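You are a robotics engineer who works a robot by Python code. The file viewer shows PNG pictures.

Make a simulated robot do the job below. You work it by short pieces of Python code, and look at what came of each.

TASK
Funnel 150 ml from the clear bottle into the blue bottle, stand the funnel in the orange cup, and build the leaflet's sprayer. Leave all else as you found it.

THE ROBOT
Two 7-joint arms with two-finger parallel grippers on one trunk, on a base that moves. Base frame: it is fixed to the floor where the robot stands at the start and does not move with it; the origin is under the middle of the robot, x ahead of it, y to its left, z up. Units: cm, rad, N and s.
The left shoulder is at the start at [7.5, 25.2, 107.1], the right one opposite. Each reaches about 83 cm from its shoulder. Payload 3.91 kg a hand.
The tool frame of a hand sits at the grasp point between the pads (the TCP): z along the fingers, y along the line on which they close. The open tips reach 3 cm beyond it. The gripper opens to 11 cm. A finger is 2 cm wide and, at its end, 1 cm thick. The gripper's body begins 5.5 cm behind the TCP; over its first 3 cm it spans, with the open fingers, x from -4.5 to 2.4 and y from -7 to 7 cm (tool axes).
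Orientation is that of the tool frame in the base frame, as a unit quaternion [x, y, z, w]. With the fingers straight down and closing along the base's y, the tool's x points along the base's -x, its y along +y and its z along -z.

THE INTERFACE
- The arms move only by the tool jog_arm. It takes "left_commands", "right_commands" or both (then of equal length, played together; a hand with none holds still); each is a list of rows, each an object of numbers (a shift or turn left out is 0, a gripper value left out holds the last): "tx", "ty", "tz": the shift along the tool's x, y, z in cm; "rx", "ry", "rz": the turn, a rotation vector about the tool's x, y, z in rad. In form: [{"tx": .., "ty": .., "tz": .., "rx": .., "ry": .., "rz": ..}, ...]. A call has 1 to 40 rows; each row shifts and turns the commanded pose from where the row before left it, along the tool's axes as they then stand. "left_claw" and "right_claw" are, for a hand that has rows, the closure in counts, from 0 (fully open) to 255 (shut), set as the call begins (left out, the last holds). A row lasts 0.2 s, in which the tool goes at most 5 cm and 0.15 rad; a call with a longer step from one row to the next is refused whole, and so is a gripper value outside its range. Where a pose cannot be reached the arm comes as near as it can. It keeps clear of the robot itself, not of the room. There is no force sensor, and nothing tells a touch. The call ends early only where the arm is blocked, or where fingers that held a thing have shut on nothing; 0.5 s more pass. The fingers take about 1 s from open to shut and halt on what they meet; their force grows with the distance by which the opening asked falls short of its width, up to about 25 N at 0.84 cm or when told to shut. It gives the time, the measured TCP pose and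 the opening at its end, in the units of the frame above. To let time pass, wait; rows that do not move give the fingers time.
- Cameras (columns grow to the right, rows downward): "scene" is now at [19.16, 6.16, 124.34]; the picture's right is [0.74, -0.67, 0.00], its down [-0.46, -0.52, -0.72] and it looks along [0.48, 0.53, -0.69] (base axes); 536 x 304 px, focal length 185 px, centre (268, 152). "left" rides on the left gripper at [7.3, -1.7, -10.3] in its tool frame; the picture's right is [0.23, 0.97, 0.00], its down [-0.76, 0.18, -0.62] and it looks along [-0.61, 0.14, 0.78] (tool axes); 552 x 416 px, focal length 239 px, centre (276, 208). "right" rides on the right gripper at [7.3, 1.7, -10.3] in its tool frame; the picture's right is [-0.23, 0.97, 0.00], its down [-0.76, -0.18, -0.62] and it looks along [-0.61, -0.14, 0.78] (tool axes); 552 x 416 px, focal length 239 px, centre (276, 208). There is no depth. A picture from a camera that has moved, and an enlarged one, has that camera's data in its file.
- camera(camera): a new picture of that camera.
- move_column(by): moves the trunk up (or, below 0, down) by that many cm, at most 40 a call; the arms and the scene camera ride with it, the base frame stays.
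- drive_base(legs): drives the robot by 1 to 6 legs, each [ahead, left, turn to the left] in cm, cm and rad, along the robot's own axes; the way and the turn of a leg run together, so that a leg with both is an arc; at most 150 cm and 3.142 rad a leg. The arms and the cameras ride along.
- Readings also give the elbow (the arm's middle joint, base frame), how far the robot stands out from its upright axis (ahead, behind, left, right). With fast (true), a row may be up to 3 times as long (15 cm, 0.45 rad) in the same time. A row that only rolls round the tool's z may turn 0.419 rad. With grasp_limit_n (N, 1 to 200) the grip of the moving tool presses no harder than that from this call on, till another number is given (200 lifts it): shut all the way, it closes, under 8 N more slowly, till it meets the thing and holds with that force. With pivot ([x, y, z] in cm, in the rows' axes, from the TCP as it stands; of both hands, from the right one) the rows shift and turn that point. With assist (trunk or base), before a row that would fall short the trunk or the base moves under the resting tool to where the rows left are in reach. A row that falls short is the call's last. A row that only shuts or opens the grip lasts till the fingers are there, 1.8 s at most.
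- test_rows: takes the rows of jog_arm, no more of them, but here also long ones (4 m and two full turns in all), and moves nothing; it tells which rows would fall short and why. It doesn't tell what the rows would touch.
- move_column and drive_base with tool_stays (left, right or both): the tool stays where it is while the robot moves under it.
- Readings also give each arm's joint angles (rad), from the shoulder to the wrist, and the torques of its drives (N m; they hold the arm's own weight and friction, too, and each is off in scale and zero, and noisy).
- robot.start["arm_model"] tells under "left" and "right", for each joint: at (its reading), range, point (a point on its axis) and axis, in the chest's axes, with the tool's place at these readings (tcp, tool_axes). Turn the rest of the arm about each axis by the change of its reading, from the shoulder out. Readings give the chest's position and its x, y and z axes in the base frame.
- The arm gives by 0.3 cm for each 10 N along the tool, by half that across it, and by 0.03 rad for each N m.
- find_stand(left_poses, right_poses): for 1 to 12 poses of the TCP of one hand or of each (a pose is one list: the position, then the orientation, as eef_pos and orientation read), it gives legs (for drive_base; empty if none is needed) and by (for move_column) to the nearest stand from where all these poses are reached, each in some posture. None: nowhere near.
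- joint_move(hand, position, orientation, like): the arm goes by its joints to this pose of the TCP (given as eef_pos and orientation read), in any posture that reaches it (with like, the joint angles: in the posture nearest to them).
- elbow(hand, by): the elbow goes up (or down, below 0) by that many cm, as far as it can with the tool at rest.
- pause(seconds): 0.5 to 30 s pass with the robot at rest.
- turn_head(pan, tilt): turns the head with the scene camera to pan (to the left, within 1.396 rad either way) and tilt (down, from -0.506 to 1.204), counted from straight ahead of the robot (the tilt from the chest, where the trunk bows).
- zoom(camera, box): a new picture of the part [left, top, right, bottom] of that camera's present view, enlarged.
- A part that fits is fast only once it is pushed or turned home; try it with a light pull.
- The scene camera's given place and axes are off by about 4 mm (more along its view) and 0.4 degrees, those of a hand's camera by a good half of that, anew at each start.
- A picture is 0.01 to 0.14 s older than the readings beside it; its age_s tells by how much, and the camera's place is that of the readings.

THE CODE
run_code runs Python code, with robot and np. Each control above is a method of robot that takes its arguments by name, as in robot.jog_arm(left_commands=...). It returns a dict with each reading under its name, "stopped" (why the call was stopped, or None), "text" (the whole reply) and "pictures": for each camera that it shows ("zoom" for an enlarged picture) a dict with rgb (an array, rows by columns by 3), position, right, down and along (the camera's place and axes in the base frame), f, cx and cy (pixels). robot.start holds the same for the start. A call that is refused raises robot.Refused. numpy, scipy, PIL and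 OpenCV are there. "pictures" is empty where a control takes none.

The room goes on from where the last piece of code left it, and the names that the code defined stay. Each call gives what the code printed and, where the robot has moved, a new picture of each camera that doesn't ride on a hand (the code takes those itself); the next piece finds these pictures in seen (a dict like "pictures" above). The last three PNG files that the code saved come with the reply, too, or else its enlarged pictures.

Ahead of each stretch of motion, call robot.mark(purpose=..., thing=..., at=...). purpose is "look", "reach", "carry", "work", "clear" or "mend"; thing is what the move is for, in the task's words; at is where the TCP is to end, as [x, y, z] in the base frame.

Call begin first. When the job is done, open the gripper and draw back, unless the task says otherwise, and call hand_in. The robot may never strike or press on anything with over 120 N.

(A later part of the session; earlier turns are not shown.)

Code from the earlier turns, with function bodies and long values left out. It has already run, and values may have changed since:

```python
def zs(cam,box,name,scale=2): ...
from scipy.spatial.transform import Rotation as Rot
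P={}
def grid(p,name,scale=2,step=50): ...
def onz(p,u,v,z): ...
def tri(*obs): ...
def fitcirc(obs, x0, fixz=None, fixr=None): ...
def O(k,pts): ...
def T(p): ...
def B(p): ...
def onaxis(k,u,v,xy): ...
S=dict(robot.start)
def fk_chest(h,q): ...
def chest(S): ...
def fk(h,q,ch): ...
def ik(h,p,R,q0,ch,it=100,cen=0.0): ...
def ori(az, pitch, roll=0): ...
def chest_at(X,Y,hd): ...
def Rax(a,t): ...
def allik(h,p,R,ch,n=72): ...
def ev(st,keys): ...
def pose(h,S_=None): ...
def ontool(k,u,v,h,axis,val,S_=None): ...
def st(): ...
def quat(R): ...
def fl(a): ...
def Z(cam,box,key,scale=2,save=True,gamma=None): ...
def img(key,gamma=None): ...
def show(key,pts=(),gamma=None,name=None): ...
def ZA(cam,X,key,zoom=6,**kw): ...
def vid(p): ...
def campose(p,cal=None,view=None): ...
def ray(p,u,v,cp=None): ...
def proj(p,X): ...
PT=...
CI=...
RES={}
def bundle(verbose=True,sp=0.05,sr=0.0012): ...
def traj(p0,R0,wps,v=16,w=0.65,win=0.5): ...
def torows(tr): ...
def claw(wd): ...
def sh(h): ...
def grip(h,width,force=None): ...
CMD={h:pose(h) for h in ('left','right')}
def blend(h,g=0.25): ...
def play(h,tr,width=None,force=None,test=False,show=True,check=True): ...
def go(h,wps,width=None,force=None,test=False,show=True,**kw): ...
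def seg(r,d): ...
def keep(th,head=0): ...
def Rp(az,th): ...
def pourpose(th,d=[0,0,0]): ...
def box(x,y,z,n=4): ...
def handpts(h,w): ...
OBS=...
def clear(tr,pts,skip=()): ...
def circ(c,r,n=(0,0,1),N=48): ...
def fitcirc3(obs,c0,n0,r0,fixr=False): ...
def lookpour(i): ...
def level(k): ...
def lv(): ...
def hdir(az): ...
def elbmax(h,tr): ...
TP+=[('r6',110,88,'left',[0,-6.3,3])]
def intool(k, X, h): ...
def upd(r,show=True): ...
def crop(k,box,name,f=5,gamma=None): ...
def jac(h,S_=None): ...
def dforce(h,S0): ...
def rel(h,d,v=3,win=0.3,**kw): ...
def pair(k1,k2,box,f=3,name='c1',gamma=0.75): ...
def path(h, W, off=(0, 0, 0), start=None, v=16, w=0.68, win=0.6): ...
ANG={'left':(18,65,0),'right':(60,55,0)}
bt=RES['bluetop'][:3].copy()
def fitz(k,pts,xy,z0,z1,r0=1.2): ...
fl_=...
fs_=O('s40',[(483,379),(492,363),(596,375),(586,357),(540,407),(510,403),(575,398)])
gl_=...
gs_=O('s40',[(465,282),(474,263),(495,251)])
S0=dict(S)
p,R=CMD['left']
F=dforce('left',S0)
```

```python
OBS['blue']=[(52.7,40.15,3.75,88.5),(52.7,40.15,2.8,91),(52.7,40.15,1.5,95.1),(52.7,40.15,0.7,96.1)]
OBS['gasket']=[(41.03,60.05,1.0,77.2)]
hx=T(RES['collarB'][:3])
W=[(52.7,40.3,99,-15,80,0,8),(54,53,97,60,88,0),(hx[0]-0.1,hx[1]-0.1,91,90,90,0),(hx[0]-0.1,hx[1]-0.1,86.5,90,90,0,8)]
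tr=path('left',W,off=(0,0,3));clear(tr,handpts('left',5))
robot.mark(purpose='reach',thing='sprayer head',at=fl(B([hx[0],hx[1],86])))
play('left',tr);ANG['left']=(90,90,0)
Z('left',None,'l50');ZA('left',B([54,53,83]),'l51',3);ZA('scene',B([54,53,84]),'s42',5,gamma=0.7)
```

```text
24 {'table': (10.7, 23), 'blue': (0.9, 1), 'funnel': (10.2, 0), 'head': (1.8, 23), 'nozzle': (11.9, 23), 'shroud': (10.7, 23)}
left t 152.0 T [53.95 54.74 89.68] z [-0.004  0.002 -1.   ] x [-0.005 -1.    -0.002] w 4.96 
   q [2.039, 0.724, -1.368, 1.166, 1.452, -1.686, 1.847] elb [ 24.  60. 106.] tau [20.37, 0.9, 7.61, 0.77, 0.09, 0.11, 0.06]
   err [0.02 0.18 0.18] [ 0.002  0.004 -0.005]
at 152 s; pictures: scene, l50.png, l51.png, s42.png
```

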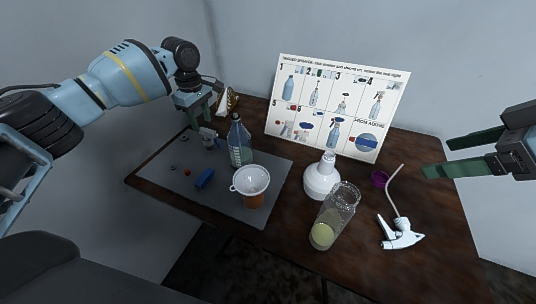

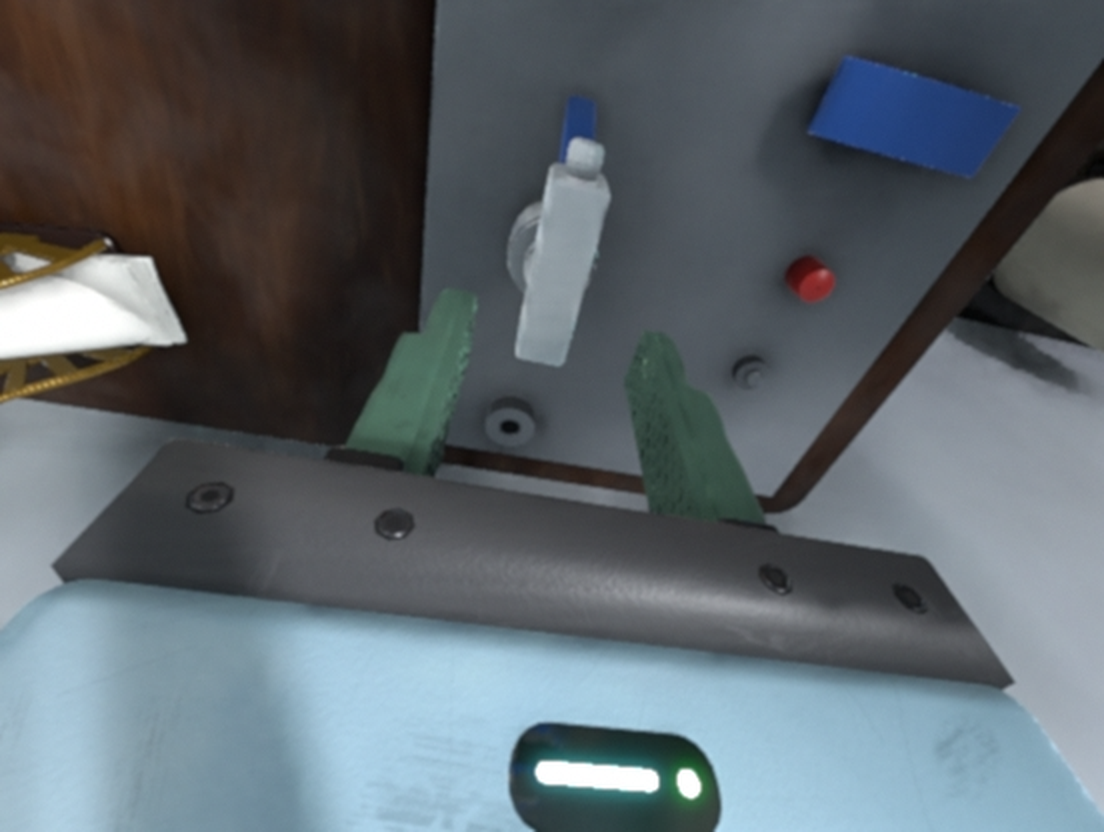

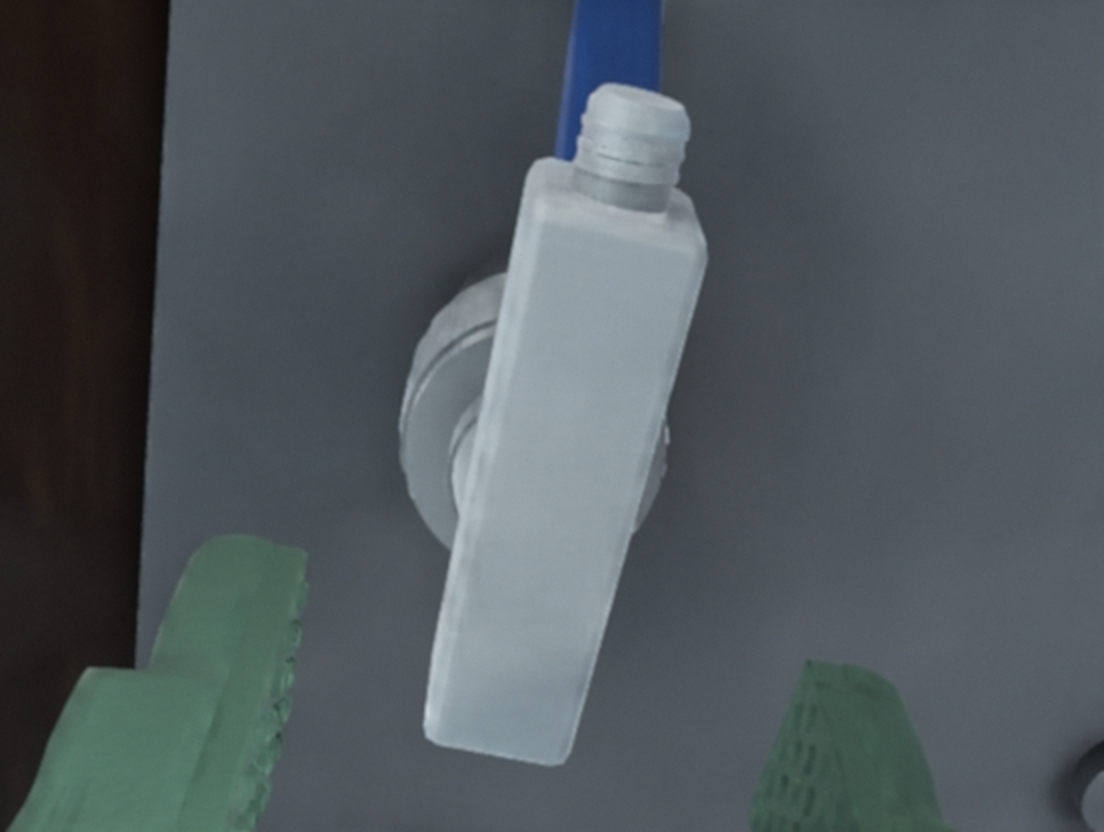

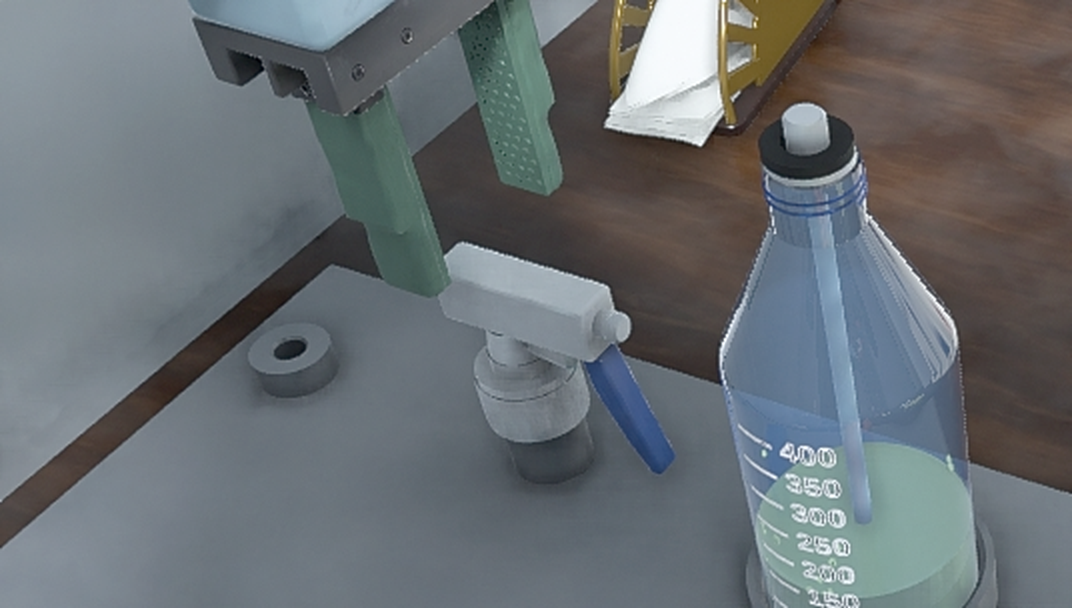

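```python
Z('left',[430,70,552,200],'l52',gamma=0.6)
for uv in [(1000,255),(1090,180),(1060,320)]: print([T(onz('l50',*uv,z)).round() for z in (0,20,40)])
print('wall',T(onz('l50',960,318,0)),T(onz('l50',1100,349,0)))
PT['hd1']+=[('l51',567,766),('s42',438,268)];PT['hd2']+=[('l51',425,741),('s42',463,240)];PT['hd3']+=[('l51',704,252)];PT['hd4']+=[('l51',535,210),('s42',607,285)]
PT['gpeg']+=[('l50',754,378)];PT['nozzle']+=[('l50',818,286)];PT['napk']+=[('l50',152,257),('s42',702,146)];PT['matFL']+=[('s42',330,264)]
CI['collarT'][0].extend(O('l51',[(400,430),(415,383),(450,343),(495,321)]))
TP+=[('s42',502,182,'left',[-1,-2.48,3]),('s42',548,195,'left',[1,-2.48,3])]
bundle(False,sp=0.09,sr=0.004)
for n in ['hd1','hd2','hd3','hd4','collarB','collarT']: print(n,T(RES[n][:3]),intool('l51',RES[n][:3],'left'))
for u,v in [(306,550),(808,660)]: print(ontool('l51',u,v,'left',2,3.0))
```

```text
[array([-44.,  62.,   0.]), array([-24.,  59.,  20.]), array([-4., 56., 40.])]
[array([-50.,  46.,   0.]), array([-29.,  46.,  20.]), array([-8., 46., 40.])]
[array([-70.,  72.,   0.]), array([-45.,  67.,  20.]), array([-20.,  62.,  40.])]
wall [-47.125  76.319  -0.   ] [-85.924  75.777   0.   ]
cost 77.68651139396039 n 581
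scene [ 0.511 -0.182 -0.53 ] [-0.046 -0.386 -0.459]
left [0.114 0.021 0.237] [-0.053 -0.203 -0.043]
right [-0.13   0.058  0.238] [0.1   0.035 0.067]
outl [('hd1', 's42', 3.4), ('funnel', 'l7', 2.5), ('cleartop', 's11', 3.3)] [ 2.6  0.3  1.1  2.1  0.   0.8 -0.6  0.2  0.3 -0.8  0.8  0.3  0.  -0.3
  0.  -0.  -0.5  0.2  0.3  0.3  0.3 -0.2  0.1  0.  -0.9  0.  -0.3  0.2
  0.4 -0.2  0.   0.7 -0.3 -0.1 -1.1  0.7 -0.1 -0.5 -0.1  0.5  0.4  0.2
 -0.4 -0.3  0.1 -0.3  0.7  0.2  0.3 -0.  -0.2 -0.2 -0.3 -0.1  0.5  0.1
  0.2]
hd1 [53.108 56.694 84.929] [-1.866  0.987  4.809]
hd2 [54.838 56.713 84.939] [-1.9   -0.743  4.792]
hd3 [53.16  50.66  84.875] [4.167 0.882 4.835]
hd4 [54.848 50.638 84.961] [ 4.174 -0.807  4.742]
collarB [53.954 54.601 78.63 ] [ 0.25   0.098 11.095]
collarT [53.996 54.582 80.657] [0.259 0.064 9.068]
[ 1.   -2.51  3.  ]
[0.97 2.66 3.  ]
at 152 s; pictures: l52.png
```

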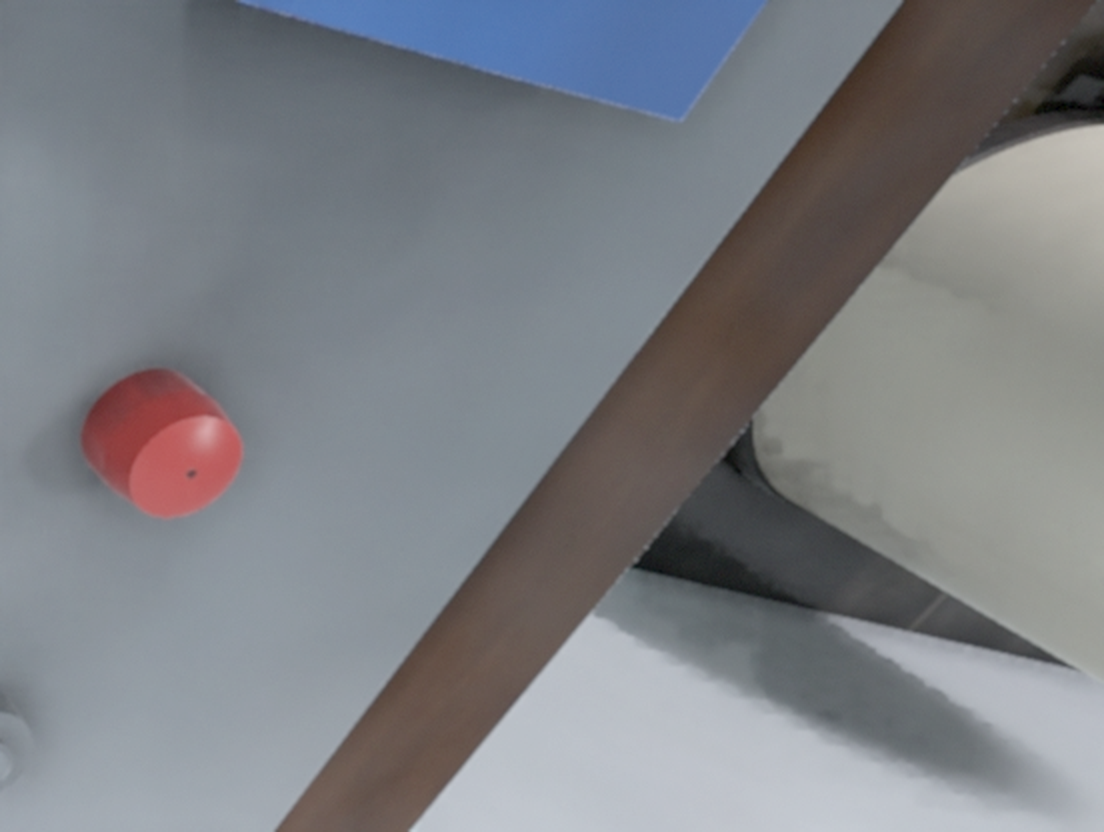

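```python
pc,Rc=CMD['left']
go('left',[(pc+Rc@[0.25,0.03,3.7],Rc)],v=5,win=0.4,width=3.5)
grip('left',0,200)
Z('left',None,'l53')
colT=np.array([0,0,7.38])
g=T(CMD['left'][0]+Rc@colT);print(g)
headpts=np.vstack([box((-2.1,5),(-0.9,0.9),(1.1,3.1)),box((-1.3,1.3),(-1.3,1.3),(5,7.38)),box((4.5,5.5),(-.5,.5),(7,8.3))])
bx=T(RES['bluetop'][:3]);print(bx)
W=[(g[0],g[1],g[2]+4,90,90,0,6),(54,54,97,100,90,0),(bx[0],bx[1]-0.1,98.6,110,90,0,12),(bx[0],bx[1]-0.1,96.9,110,90,0,4)]
tr=path('left',W,off=colT);clear(tr,handpts('left',1.8),skip=['head']);clear(tr,headpts,skip=['head'])
robot.mark(purpose='carry',thing='sprayer head',at=fl(tr[-1][0]-[0,0,3]))
play('left',tr);ANG['left']=(110,90,0)
Z('left',None,'l54');ZA('scene',bt+[0,0,3],'s43',6,gamma=0.7)
```

```text
left t 153.4 T [53.93 54.57 85.85] z [-0.005  0.003 -1.   ] x [-0.005 -1.    -0.003] w 3.48 
   q [1.974, 0.723, -1.37, 1.169, 1.426, -1.625, 1.85] elb [ 24.  60. 104.] tau [20.62, 1.83, 7.64, 1.19, 0.11, 0.09, 0.1]
   err [0.04 0.26 0.05] [ 0.003  0.005 -0.005]
left t 154.2 T [54.08 54.39 85.96] z [-0.003  0.003 -1.   ] x [-0.005 -1.    -0.003] w 1.7 
   q [1.974, 0.723, -1.37, 1.171, 1.426, -1.625, 1.852] elb [ 24.  60. 104.] tau [19.79, 2.67, 7.46, 1.26, 0.17, -0.12, 0.07]
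[53.893 54.303 78.42 ]
[52.636 40.129 94.491]
20 {'table': (7.0, 0), 'blue': (3.3, 0), 'tube': (11.2, 0), 'nozzle': (11.0, 0), 'shroud': (9.4, 0)}
20 {'table': (1.7, 0), 'blue': (0.8, 19), 'tube': (9.5, 1), 'gasket': (11.5, 1), 'nozzle': (10.5, 0), 'shroud': (8.2, 2)}
left t 158.4 T [ 52.65  40.2  104.38] z [-0.002  0.001 -1.   ] x [ 0.335 -0.942 -0.002] w 1.71 
   q [2.381, 0.525, -1.497, 1.271, 1.73, -1.833, 2.538] elb [ 27.  55. 115.] tau [20.2, 0.4, 7.72, -0.53, 0.06, 0.16, 0.08]
   err [0.01 0.17 0.1 ] [ 0.001  0.002 -0.008]
at 158 s; pictures: scene, l53.png, l54.png, s43.png
```

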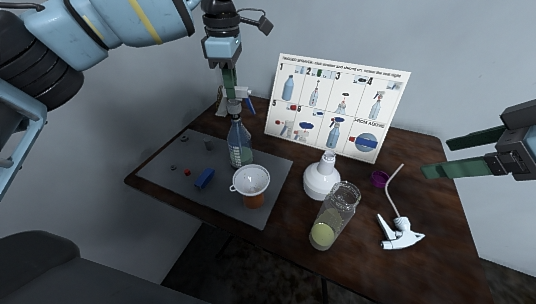

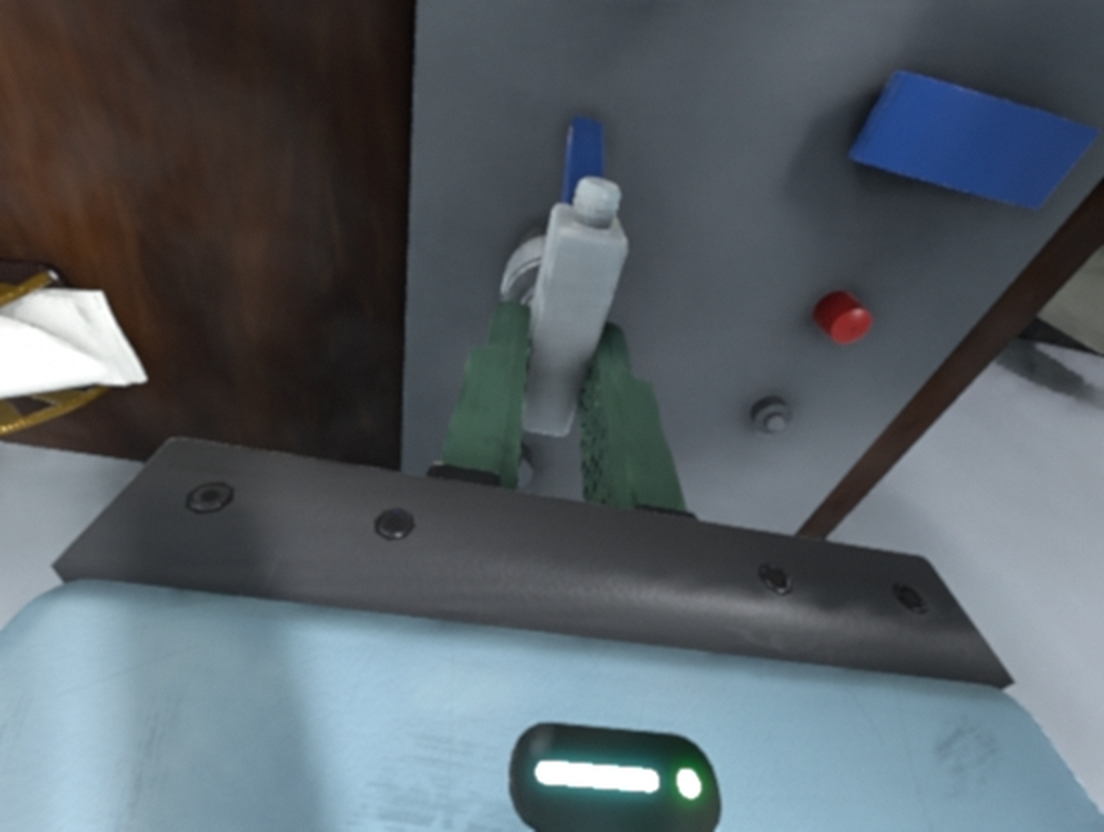

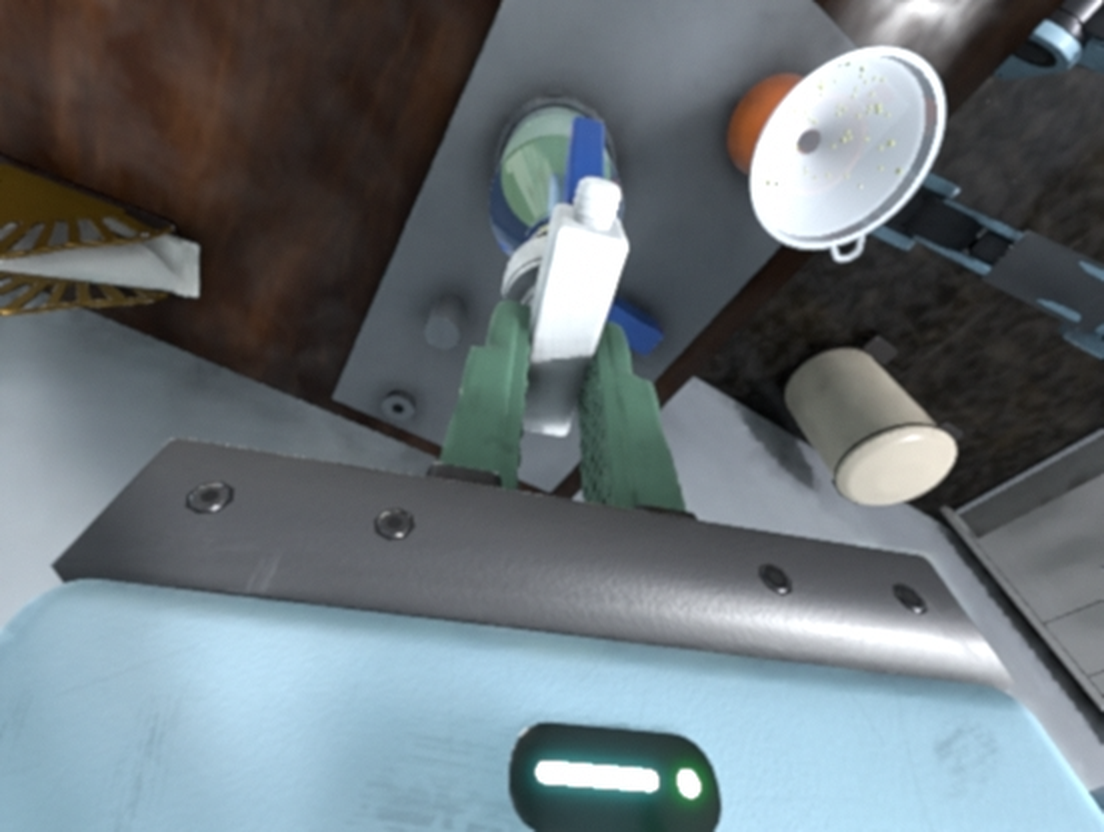

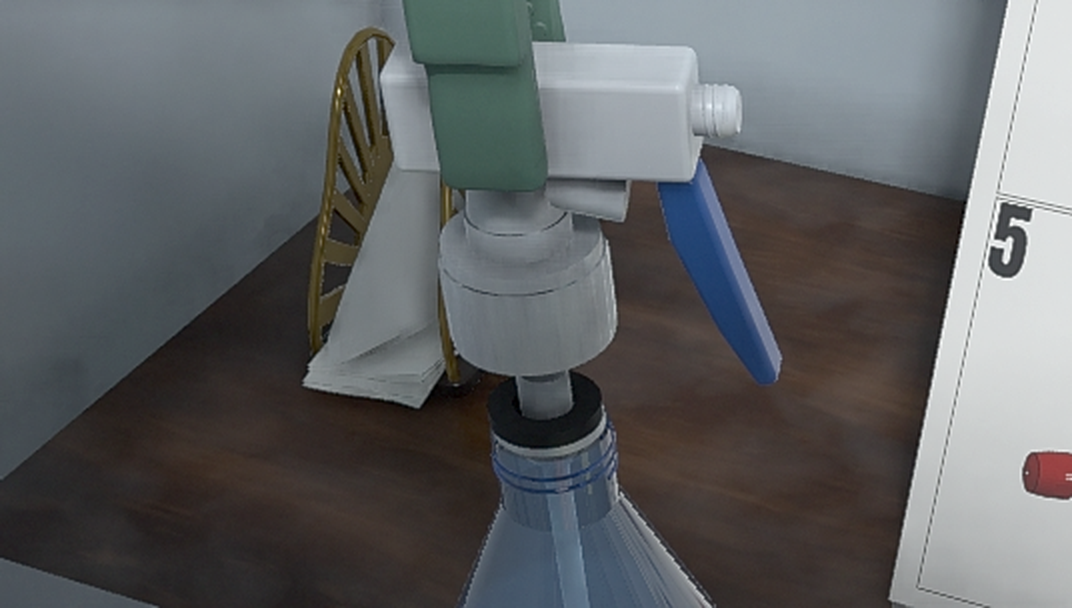

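```python
Z('left',[200,40,360,160],'l55');ZA('right',bt+[0,0,3],'r8',5)
p,R=pose('left')
cb_=fitcirc(O('s43',[(455,350),(480,367),(530,376),(580,366),(605,349),(617,325)]),np.r_[bt[:2],97,1.79],fixz=p[2]-7.38);print('collar',T(cb_[0][:3]),cb_[0][3],cb_[1])
for n,pts in dict(collar=[(441,275),(448,325),(610,265),(617,315)],neck=[(501,495),(617,482)],gask=[(488,408),(603,403)],stub=[(518,395),(571,390)]).items():
    for u,v in pts:
        o,d=ray('s43',u,v);s=np.cross([0,0,1],d);s/=np.linalg.norm(s);print(n,round(float((o-bt)@s),3),onaxis('s43',u,v,bt[:2])[0][2])
show('s43',[circ(bt,1.38),circ(p+R@colT,1.79)],gamma=0.7)
```

```text
collar [52.673 40.275 97.   ] 1.83 [ 0.01 -0.03  0.    0.02 -0.   -0.01]
collar 1.937 98.69
collar 1.981 97.45
collar -1.68 98.48
collar -1.704 97.21
neck 1.477 92.71
neck -1.246 92.67
gask 1.433 95.16
gask -1.153 94.92
stub 0.722 95.39
stub -0.473 95.35
at 158 s; pictures: l55.png, r8.png, s43.png
```

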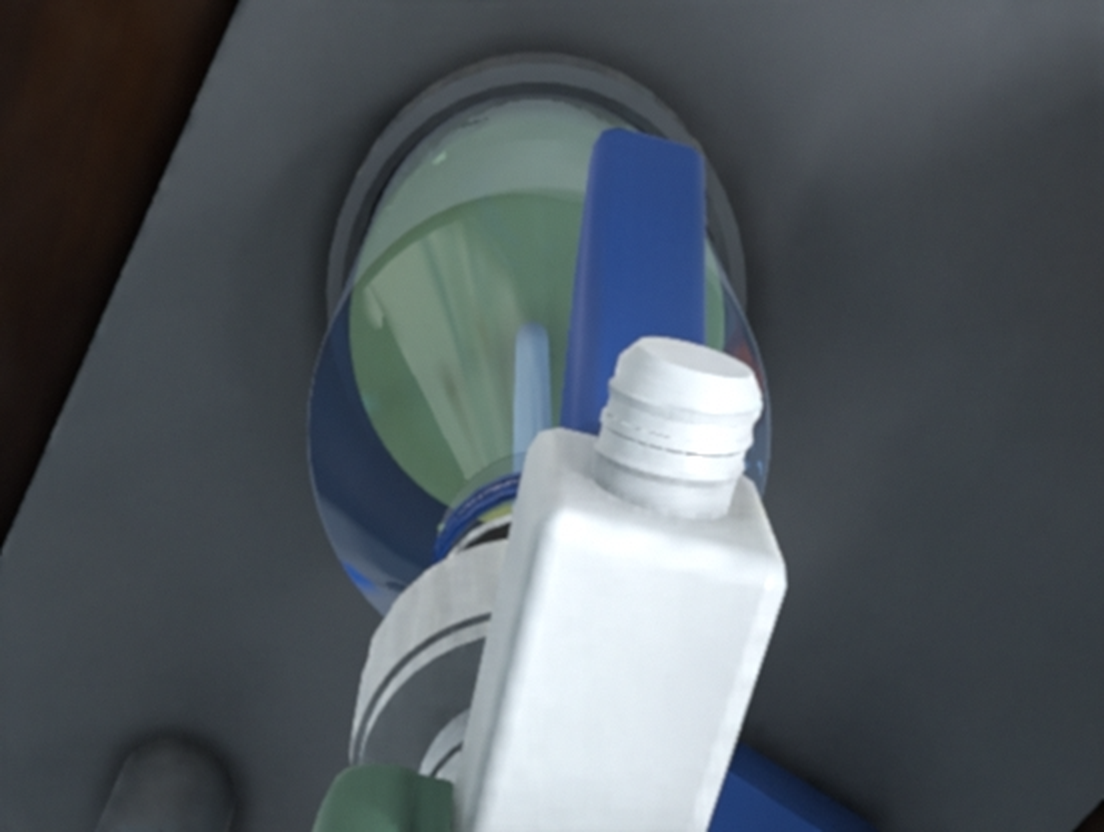

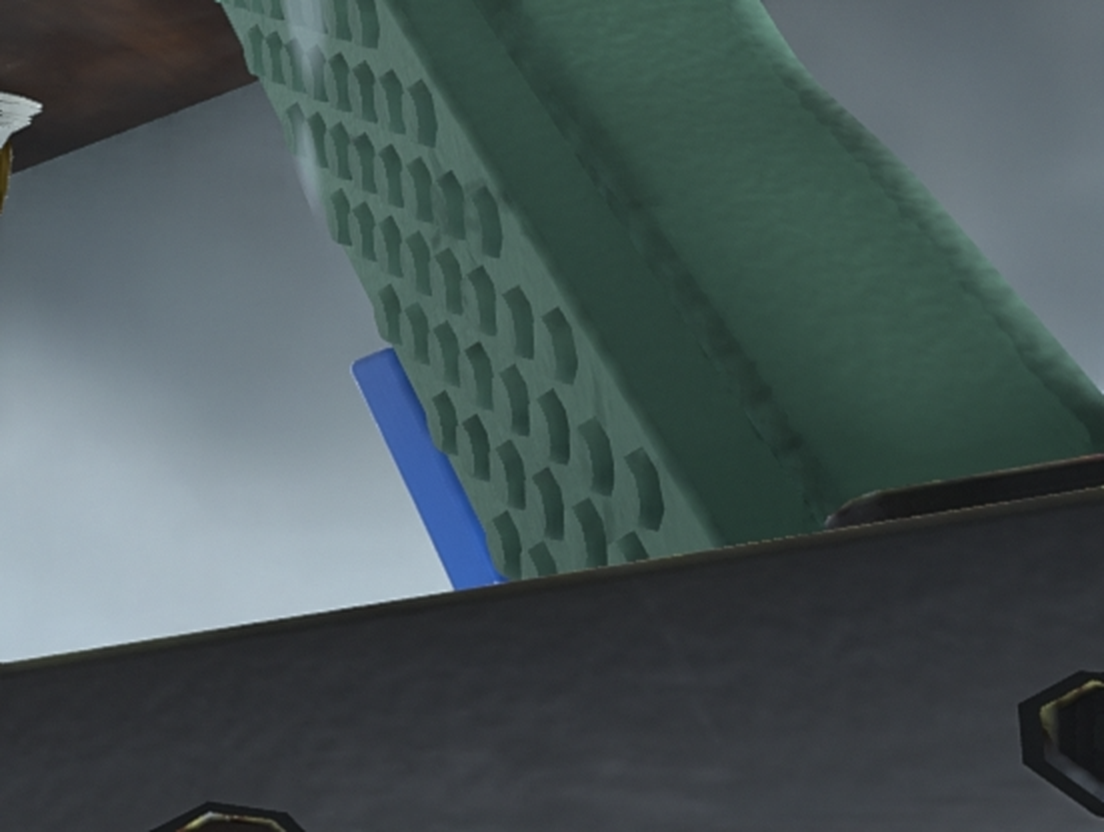

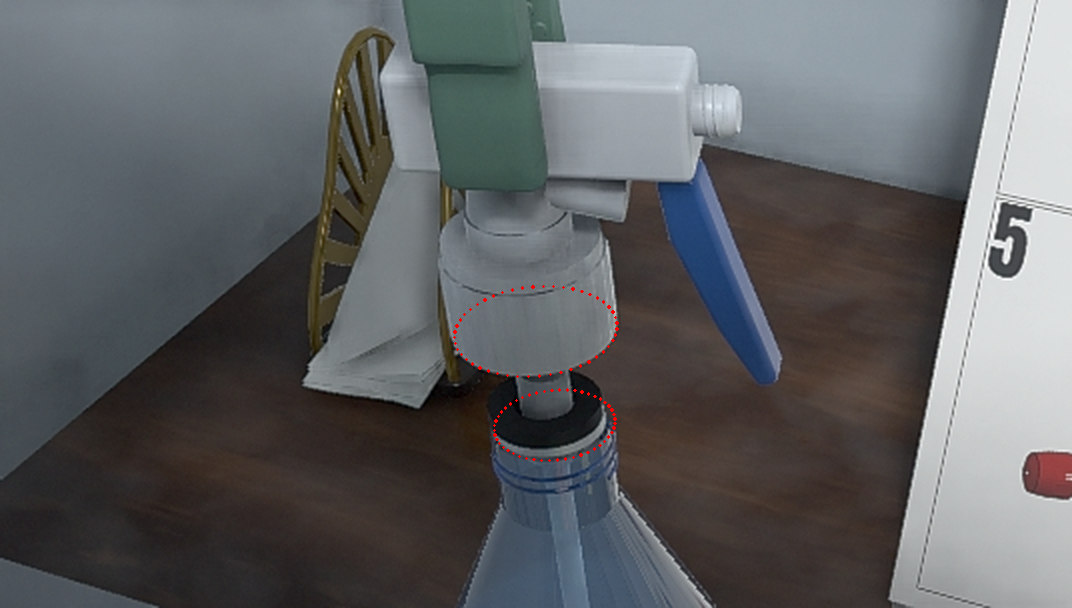

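```python
col=p+R@(colT+[0,0.06,0])
def lat(k,u,v,c):
    o,d=ray(k,u,v);s=np.cross([0,0,1],d);s/=np.linalg.norm(s);return round(float((o-c)@s),3),T(s).round(2)
for u,v in [(308,430),(771,425),(515,350),(550,350),(513,440),(551,420),(352,740),(436,545)]: print(u,v,lat('l55',u,v,col))
c,e=fitcirc(O('l55',[(308,430),(320,350),(345,292),(318,500),(771,425),(760,360),(735,295),(766,480)]),np.r_[bt[:2],88.3,3.6],fixz=88.0);print(T(c[:3]),c[3],e,T(col))
c,e=fitcirc(O('l55',[(356,745),(375,695),(420,645),(460,621),(490,613)]),np.r_[bt[:2],99,1.8],fixz=col[2]+2.03,fixr=1.8);print(T(c[:3]),c[3],e)
c,e=fitcirc(O('l55',[(452,550),(475,528),(510,515)]),np.r_[bt[:2],94.5,1.3],fixz=94.5,fixr=1.3);print(T(c[:3]),c[3],e)
```

```text
308 430 (-3.007, array([-0.99, -0.14,  0.  ]))
771 425 (3.672, array([-0.48, -0.88,  0.  ]))
515 350 (0.003, array([-0.85, -0.53,  0.  ]))
550 350 (0.653, array([-0.8, -0.6,  0. ]))
513 440 (-0.01, array([-0.85, -0.52,  0.  ]))
551 420 (0.607, array([-0.81, -0.59,  0.  ]))
352 740 (-1.622, array([-0.94, -0.33,  0.  ]))
436 545 (-1.016, array([-0.91, -0.4 ,  0.  ]))
[52.328 39.857 88.   ] 3.53 [-0.01 -0.    0.02 -0.    0.01 -0.03  0.    0.02] [52.579 40.188 97.   ]
[52.363 40.116 99.03 ] 1.8 [ 0.   -0.   -0.    0.01 -0.  ]
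[52.312 40.116 94.5  ] 1.3 [-0.01  0.01 -0.01]
at 158 s; pictures: none, as the robot has not moved
```

```python
for n,z,a,b in [('body top',1.15,(541,520),(786,580)),('trigger',8.2,(596,142),(704,160))]:
    A_,B_=ontool('l55',*a,'left',2,z),ontool('l55',*b,'left',2,z);print(n,A_,B_,(A_+B_)/2)
print('body bottom left',ontool('l55',533,440,'left',2,3.05),'finger',ontool('l55',454,783,'left',2,3.0))
for X in ([52.328,39.857,88.],[52.363,40.116,99.03],[52.312,40.116,94.5]): print(R.T@(B(X)-p))
print('tube',ontool('l55',533,338,'left',2,p[2]-80.35))
c,e=fitcirc(O('l55',[(326,290),(350,195),(420,98),(535,52),(640,88),(715,175),(746,290)]),np.r_[bt[:2],77,4.2],fixz=77.6);print('holder',T(c[:3]),c[3],e,R.T@(c[:3]-p))
c,e=fitcirc(O('l17',[(285,245),(320,125),(420,37),(550,5),(700,45),(810,160),(855,290),(820,410)])+O('s17',[(405,355),(430,418),(530,455),(640,432),(706,345)]),np.r_[bt[:2],77,4.2]);print('holder',T(c[:3]),c[3],e)
print(T(onz('l54',399,407,77.25)),T(RES['tubebase']),T(onz('l54',331,399,76)),T(RES['matFL']))
```

```text
body top [ 3.83 -0.56  1.15] [3.82 1.17 1.15] [3.825 0.305 1.15 ]
trigger [ 5.24 -0.3   8.2 ] [5.33 0.75 8.2 ] [5.285 0.225 8.2  ]
body bottom left [ 3.82 -0.6   3.05] finger [ 0.94 -0.63  3.  ]
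[ 0.244  0.398 16.38 ]
[-0.008  0.289  5.35 ]
[-0.017  0.333  9.88 ]
tube [ 0.14  0.37 24.03]
holder [52.233 39.939 77.6  ] 4.21 [ 0.04 -0.07 -0.01  0.08 -0.01 -0.06  0.03] [ 0.153  0.45  26.78 ]
holder [52.476 40.071 78.2  ] 4.2 [-0.03 -0.02 -0.03 -0.    0.   -0.07  0.03 -0.03  0.03  0.07 -0.02  0.04
  0.03]
[53.574 66.182 77.25 ] [53.907 66.498 78.516] [59.598 69.981 76.   ] [59.752 69.953 76.098]
at 158 s; pictures: none, as the robot has not moved
```

```python
MOUNT={}
for h in ('left','right'):
    ms=[];rs=[]
    for k,pp in P.items():
        if pp['cam']==h:
            p_,R_=pose(h,pp['S']);ms.append(R_.T@(pp['position']-p_));rs.append(Rot.from_matrix(R_.T@np.stack([pp['right'],pp['down'],pp['along']],1)).as_rotvec())
            if k in('l23','l33','l40','l51','l54','l55'): print(k,ms[-1])
    MOUNT[h]=(np.median(ms,0),Rot.from_rotvec(np.median(rs,0)).as_matrix());print(h,MOUNT[h][0],np.std(ms,0))
def ppose(k):
    pp=P[k];t,M=MOUNT[pp['cam']];R=Rot.from_matrix(np.stack([pp['right'],pp['down'],pp['along']],1)@M.T).as_matrix();return pp['position']-R@t,R
def fixS(k):
    pp=P[k];h=pp['cam']
    if h!='scene':
        p_,R_=ppose(k);pp['S']=dict(pp['S']);pp['S'][h+'_eef_pos']=p_;pp['S'][h+'_orientation']=quat(R_)
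for k in P: fixS(k)
_Z=Z
def Z(cam,box,key,**kw):
    p=_Z(cam,box,key,**kw);fixS(key);return p
def ontool(k,u,v,h,axis,val):
    p,R=pose(h,P[k]['S']); o,d=ray(k,u,v,campose(P[k],view={})); o=R.T@(o-p); d=R.T@d
    return (o+d*(val-o[axis])/d[axis]).round(2)
print(robot.camera(camera='left').keys())
print(T(ppose('l55')[0]),T(ppose('l54')[0]))
for n,z,a,b in [('body top',1.15,(541,520),(786,580)),('trigger',8.2,(596,142),(704,160))]:
    A_,B_=ontool('l55',*a,'left',2,z),ontool('l55',*b,'left',2,z);print(n,A_,B_,(A_+B_)/2)
```

```text
l23 [  7.366  -1.727 -10.405]
l33 [  7.426  -1.765 -10.461]
l40 [  7.4    -1.804 -10.417]
l51 [  7.506  -1.659 -10.281]
l54 [  7.404  -1.636 -10.355]
l55 [  7.404  -1.636 -10.355]
left [  7.366  -1.803 -10.355] [0.123 0.103 0.072]
right [  7.399   1.741 -10.235] [0.043 0.12  0.05 ]
dict_keys(['stopped', 'text', 'taken', 'pictures'])
[ 52.458  40.076 104.379] [ 52.458  40.076 104.379]
body top [ 3.78 -0.78  1.15] [3.77 0.95 1.15] [3.775 0.085 1.15 ]
trigger [ 5.18 -0.54  8.2 ] [5.27 0.51 8.2 ] [ 5.225 -0.015  8.2  ]
at 158 s; pictures: none, as the robot has not moved
```

```python
bundle(False,sp=0.1,sr=0.004)
S0=dict(S);pc,Rc=CMD['left']
go('left',[(pc+Rc@[0,0.07,0.6],Rc,3),(pc+Rc@[0,0.07,2.3],Rc,2)],win=0.3)
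F=dforce('left',S0);print(F)
u,v=proj(robot.camera(camera='scene')['pictures']['scene'],bt+[0,0,1.5]);NB=[u-44,v-25,u+44,v+25]
Z('scene',NB,'s44',gamma=0.7)
if F[2]>-2:
    S0=dict(S)
    for i in range(5):
        rel('left',[0,0,-0.35],v=1.75,win=0.2,show=False)
        F=dforce('left',S0);print(i,T(CMD['left'][0]),T(pose('left')[0]),'F',F)
        if F[2]<-2: break
Z('scene',NB,'s45',gamma=0.7);Z('left',[200,40,360,160],'l56')
```

```text
cost 74.60531737846554 n 581
scene [ 0.485 -0.172 -0.513] [-0.069 -0.346 -0.443]
left [ 0.052 -0.069  0.278] [-0.03  -0.237 -0.019]
right [-0.023  0.034  0.214] [0.091 0.038 0.031]
outl [('hd1', 's42', 3.3), ('funnel', 'l7', 2.5), ('cleartop', 's11', 3.3)] [ 2.  -0.1  0.7  1.5 -0.4  0.5 -1.4 -0.5  0.4 -1.5  0.1  0.5  0.1 -0.4
 -0.1  0.  -0.8  0.3  0.1  0.1  0.1 -0.3 -0.2 -0.1 -1.  -0.2 -0.4  0.2
  0.3 -0.2  0.   0.7 -0.2 -0.1 -1.1  0.7 -0.  -0.4 -0.1  0.7  0.6  0.2
 -0.4 -0.5  0.  -0.2  0.6  0.2  0.2  0.1 -0.1 -0.4 -0.6 -0.2  0.3 -0.2
  0.1]
left t 160.3 T [ 52.57  40.03 102.04] z [-0.002  0.001 -1.   ] x [ 0.335 -0.942 -0.002] w 1.71 
   q [2.356, 0.545, -1.525, 1.312, 1.726, -1.784, 2.555] elb [ 27.  55. 114.] tau [20.62, 0.21, 8.07, -1.15, 0.13, -0.02, 0.01]
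   err [-0.    0.03  0.06] [ 0.001  0.002 -0.008]
[-0.779  0.441  1.14 ]
0 [ 52.57   40.005 101.63 ] [ 52.534  40.151 101.77 ] F [ 0.324 -0.263 -0.39 ]
1 [ 52.57   40.005 101.28 ] [ 52.552  39.994 101.39 ] F [ 0.775 -0.384 -0.64 ]
2 [ 52.57   40.005 100.93 ] [ 52.612  39.991 101.1  ] F [-0.258 -1.854 -2.593]
at 163 s; pictures: scene, s44.png, s45.png, l56.png
```

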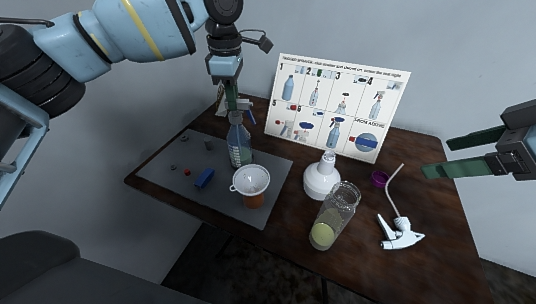

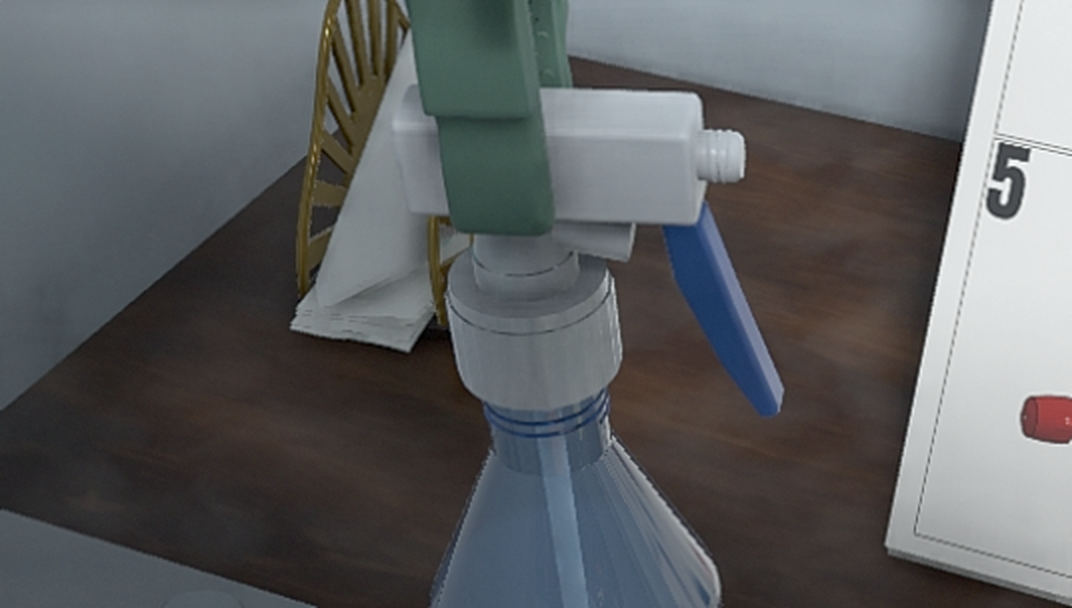

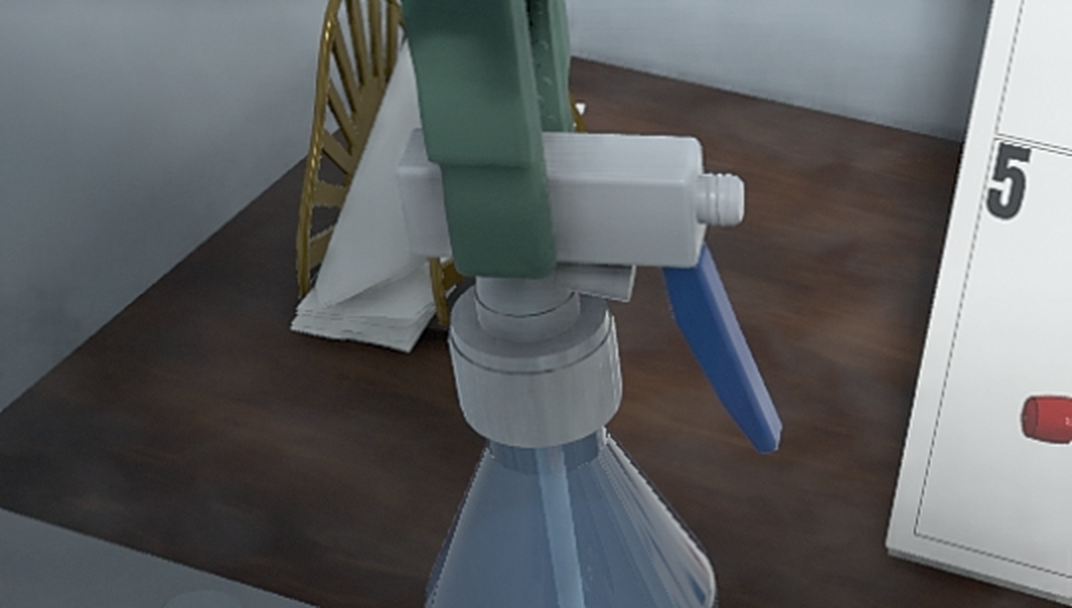

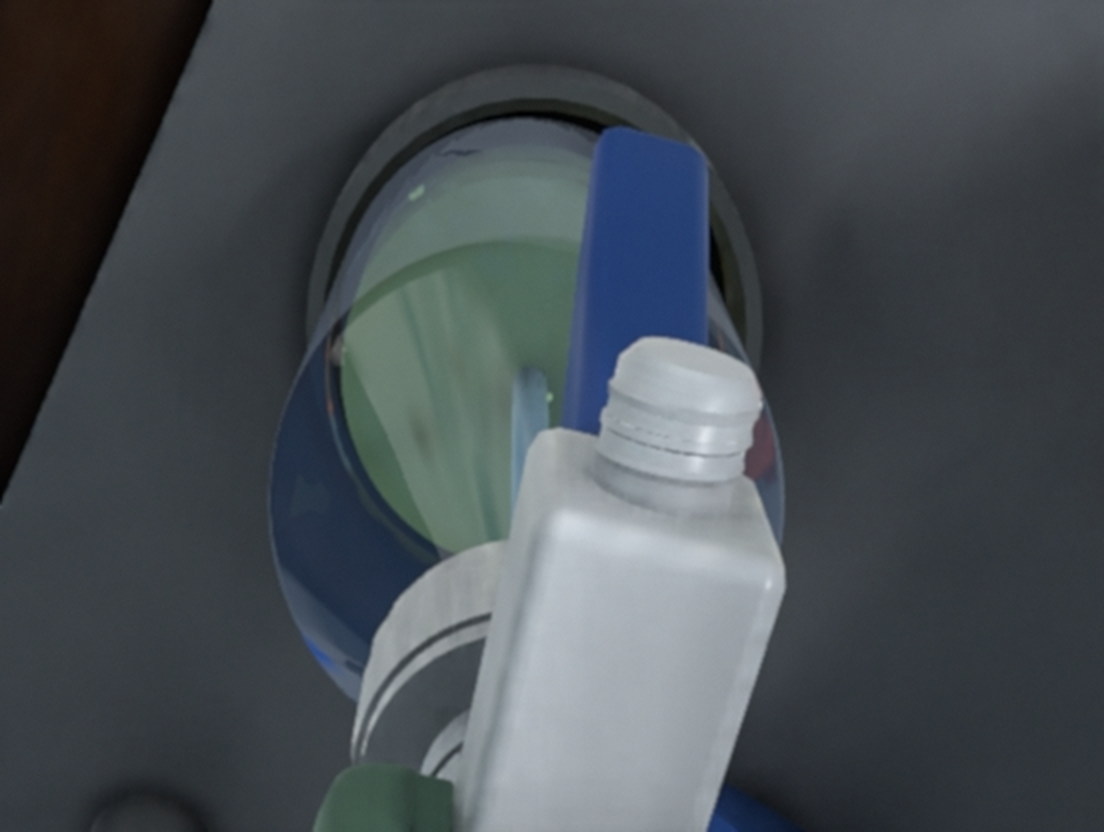

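```python
def screw(h,deg,pitch=0.32,extra=0.0,piv=(0,0,0),w=0.68,**kw):
    p,R=CMD[h];n=max(1,int(abs(deg)/10));wps=[];piv=np.array(piv,float)
    for i in range(1,n+1):
        a=np.radians(deg)*i/n;R2=R@Rax([0,0,1],a);wps.append((p+R@piv-R2@piv+R[:,2]*(pitch*a/2/np.pi+extra*min(1,3*i/n)),R2))
    return go(h,wps,w=w,win=0.3,**kw)
u,v=proj(robot.camera(camera='scene')['pictures']['scene'],bt+[0,0,-6]);BB=[u-66,v-37.5,u+66,v+37.5]
Z('scene',BB,'s46',gamma=0.7)
robot.mark(purpose='work',thing='sprayer head',at=fl(CMD['left'][0]-[0,0,0.4]))
screw('left',80,extra=0.1)
Z('scene',BB,'s47',gamma=0.7);Z('left',[200,40,360,160],'l57')
```

```text
left t 169.8 T [ 52.6   39.92 101.06] z [-0.001  0.006 -1.   ] x [-0.869 -0.495 -0.002] w 1.71 
   q [2.309, 0.55, -1.477, 1.333, 1.679, -1.796, 1.171] elb [ 27.  56. 113.] tau [17.1, 0.19, 6.44, -0.47, 0.32, 0.08, 0.0]
   err [ 0.03 -0.08  0.3 ] [ 0.006  0.001 -0.005]
at 170 s; pictures: scene, s46.png, s47.png, l57.png
```

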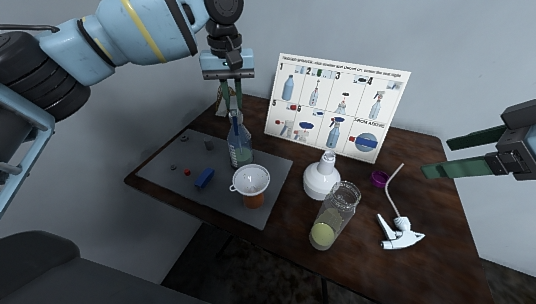

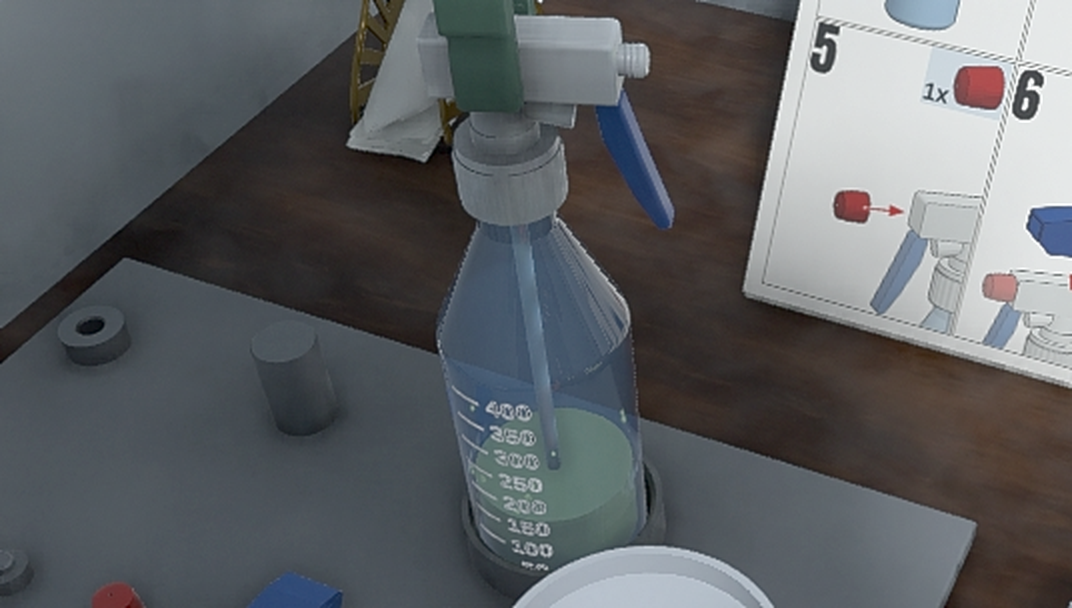

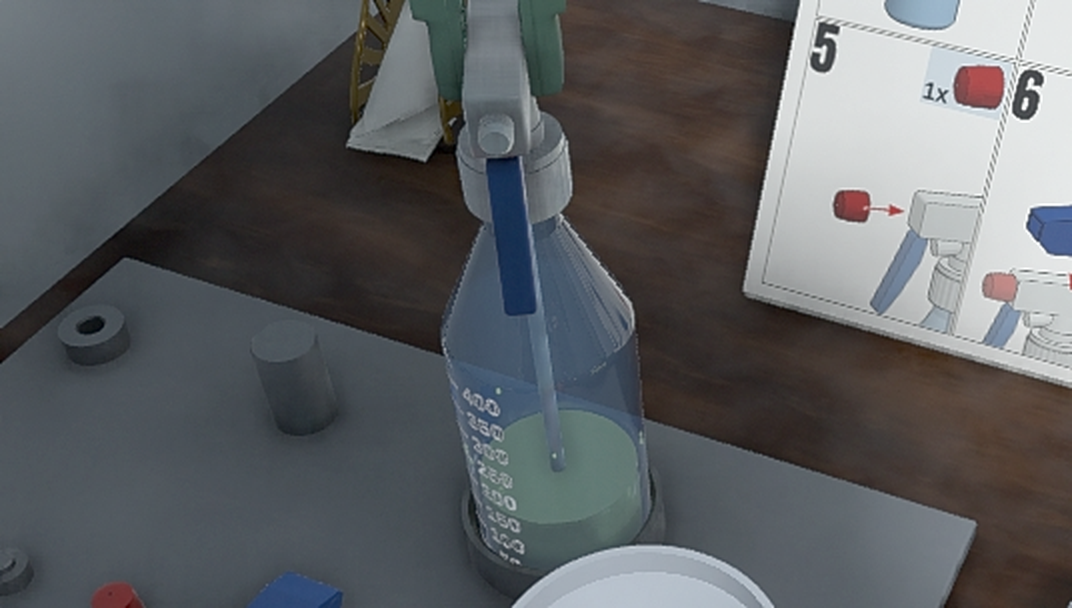

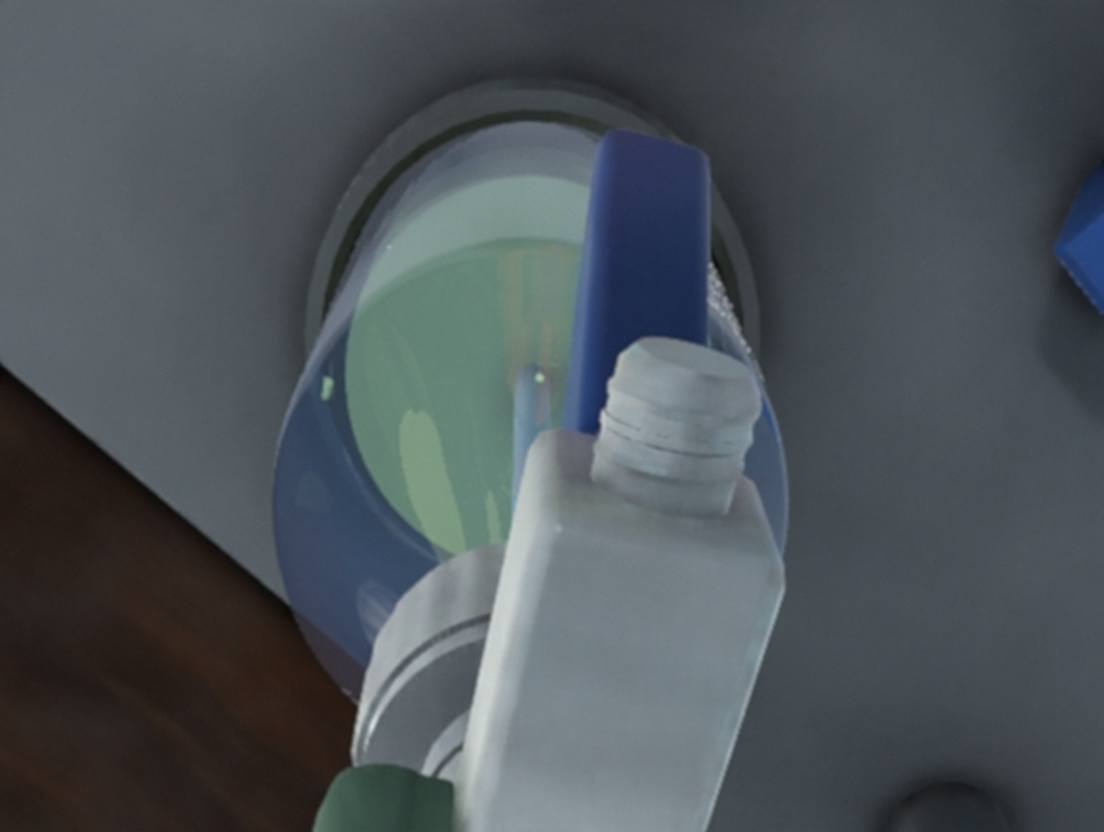

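```python
screw('left',70)
Z('scene',BB,'s48',gamma=0.7);Z('left',[200,40,360,160],'l58')
```

```text
left t 176.4 T [ 52.61  40.   100.99] z [ 0.003  0.001 -1.   ] x [-0.765  0.643 -0.001] w 1.66 
   q [2.276, 0.55, -1.435, 1.333, 1.648, -1.812, -0.044] elb [ 27.  56. 112.] tau [16.89, 0.01, 6.16, 0.41, 0.58, -0.11, -0.01]
   err [ 0.04 -0.    0.29] [ 0.001 -0.003 -0.001]
at 177 s; pictures: scene, s48.png, l58.png
```

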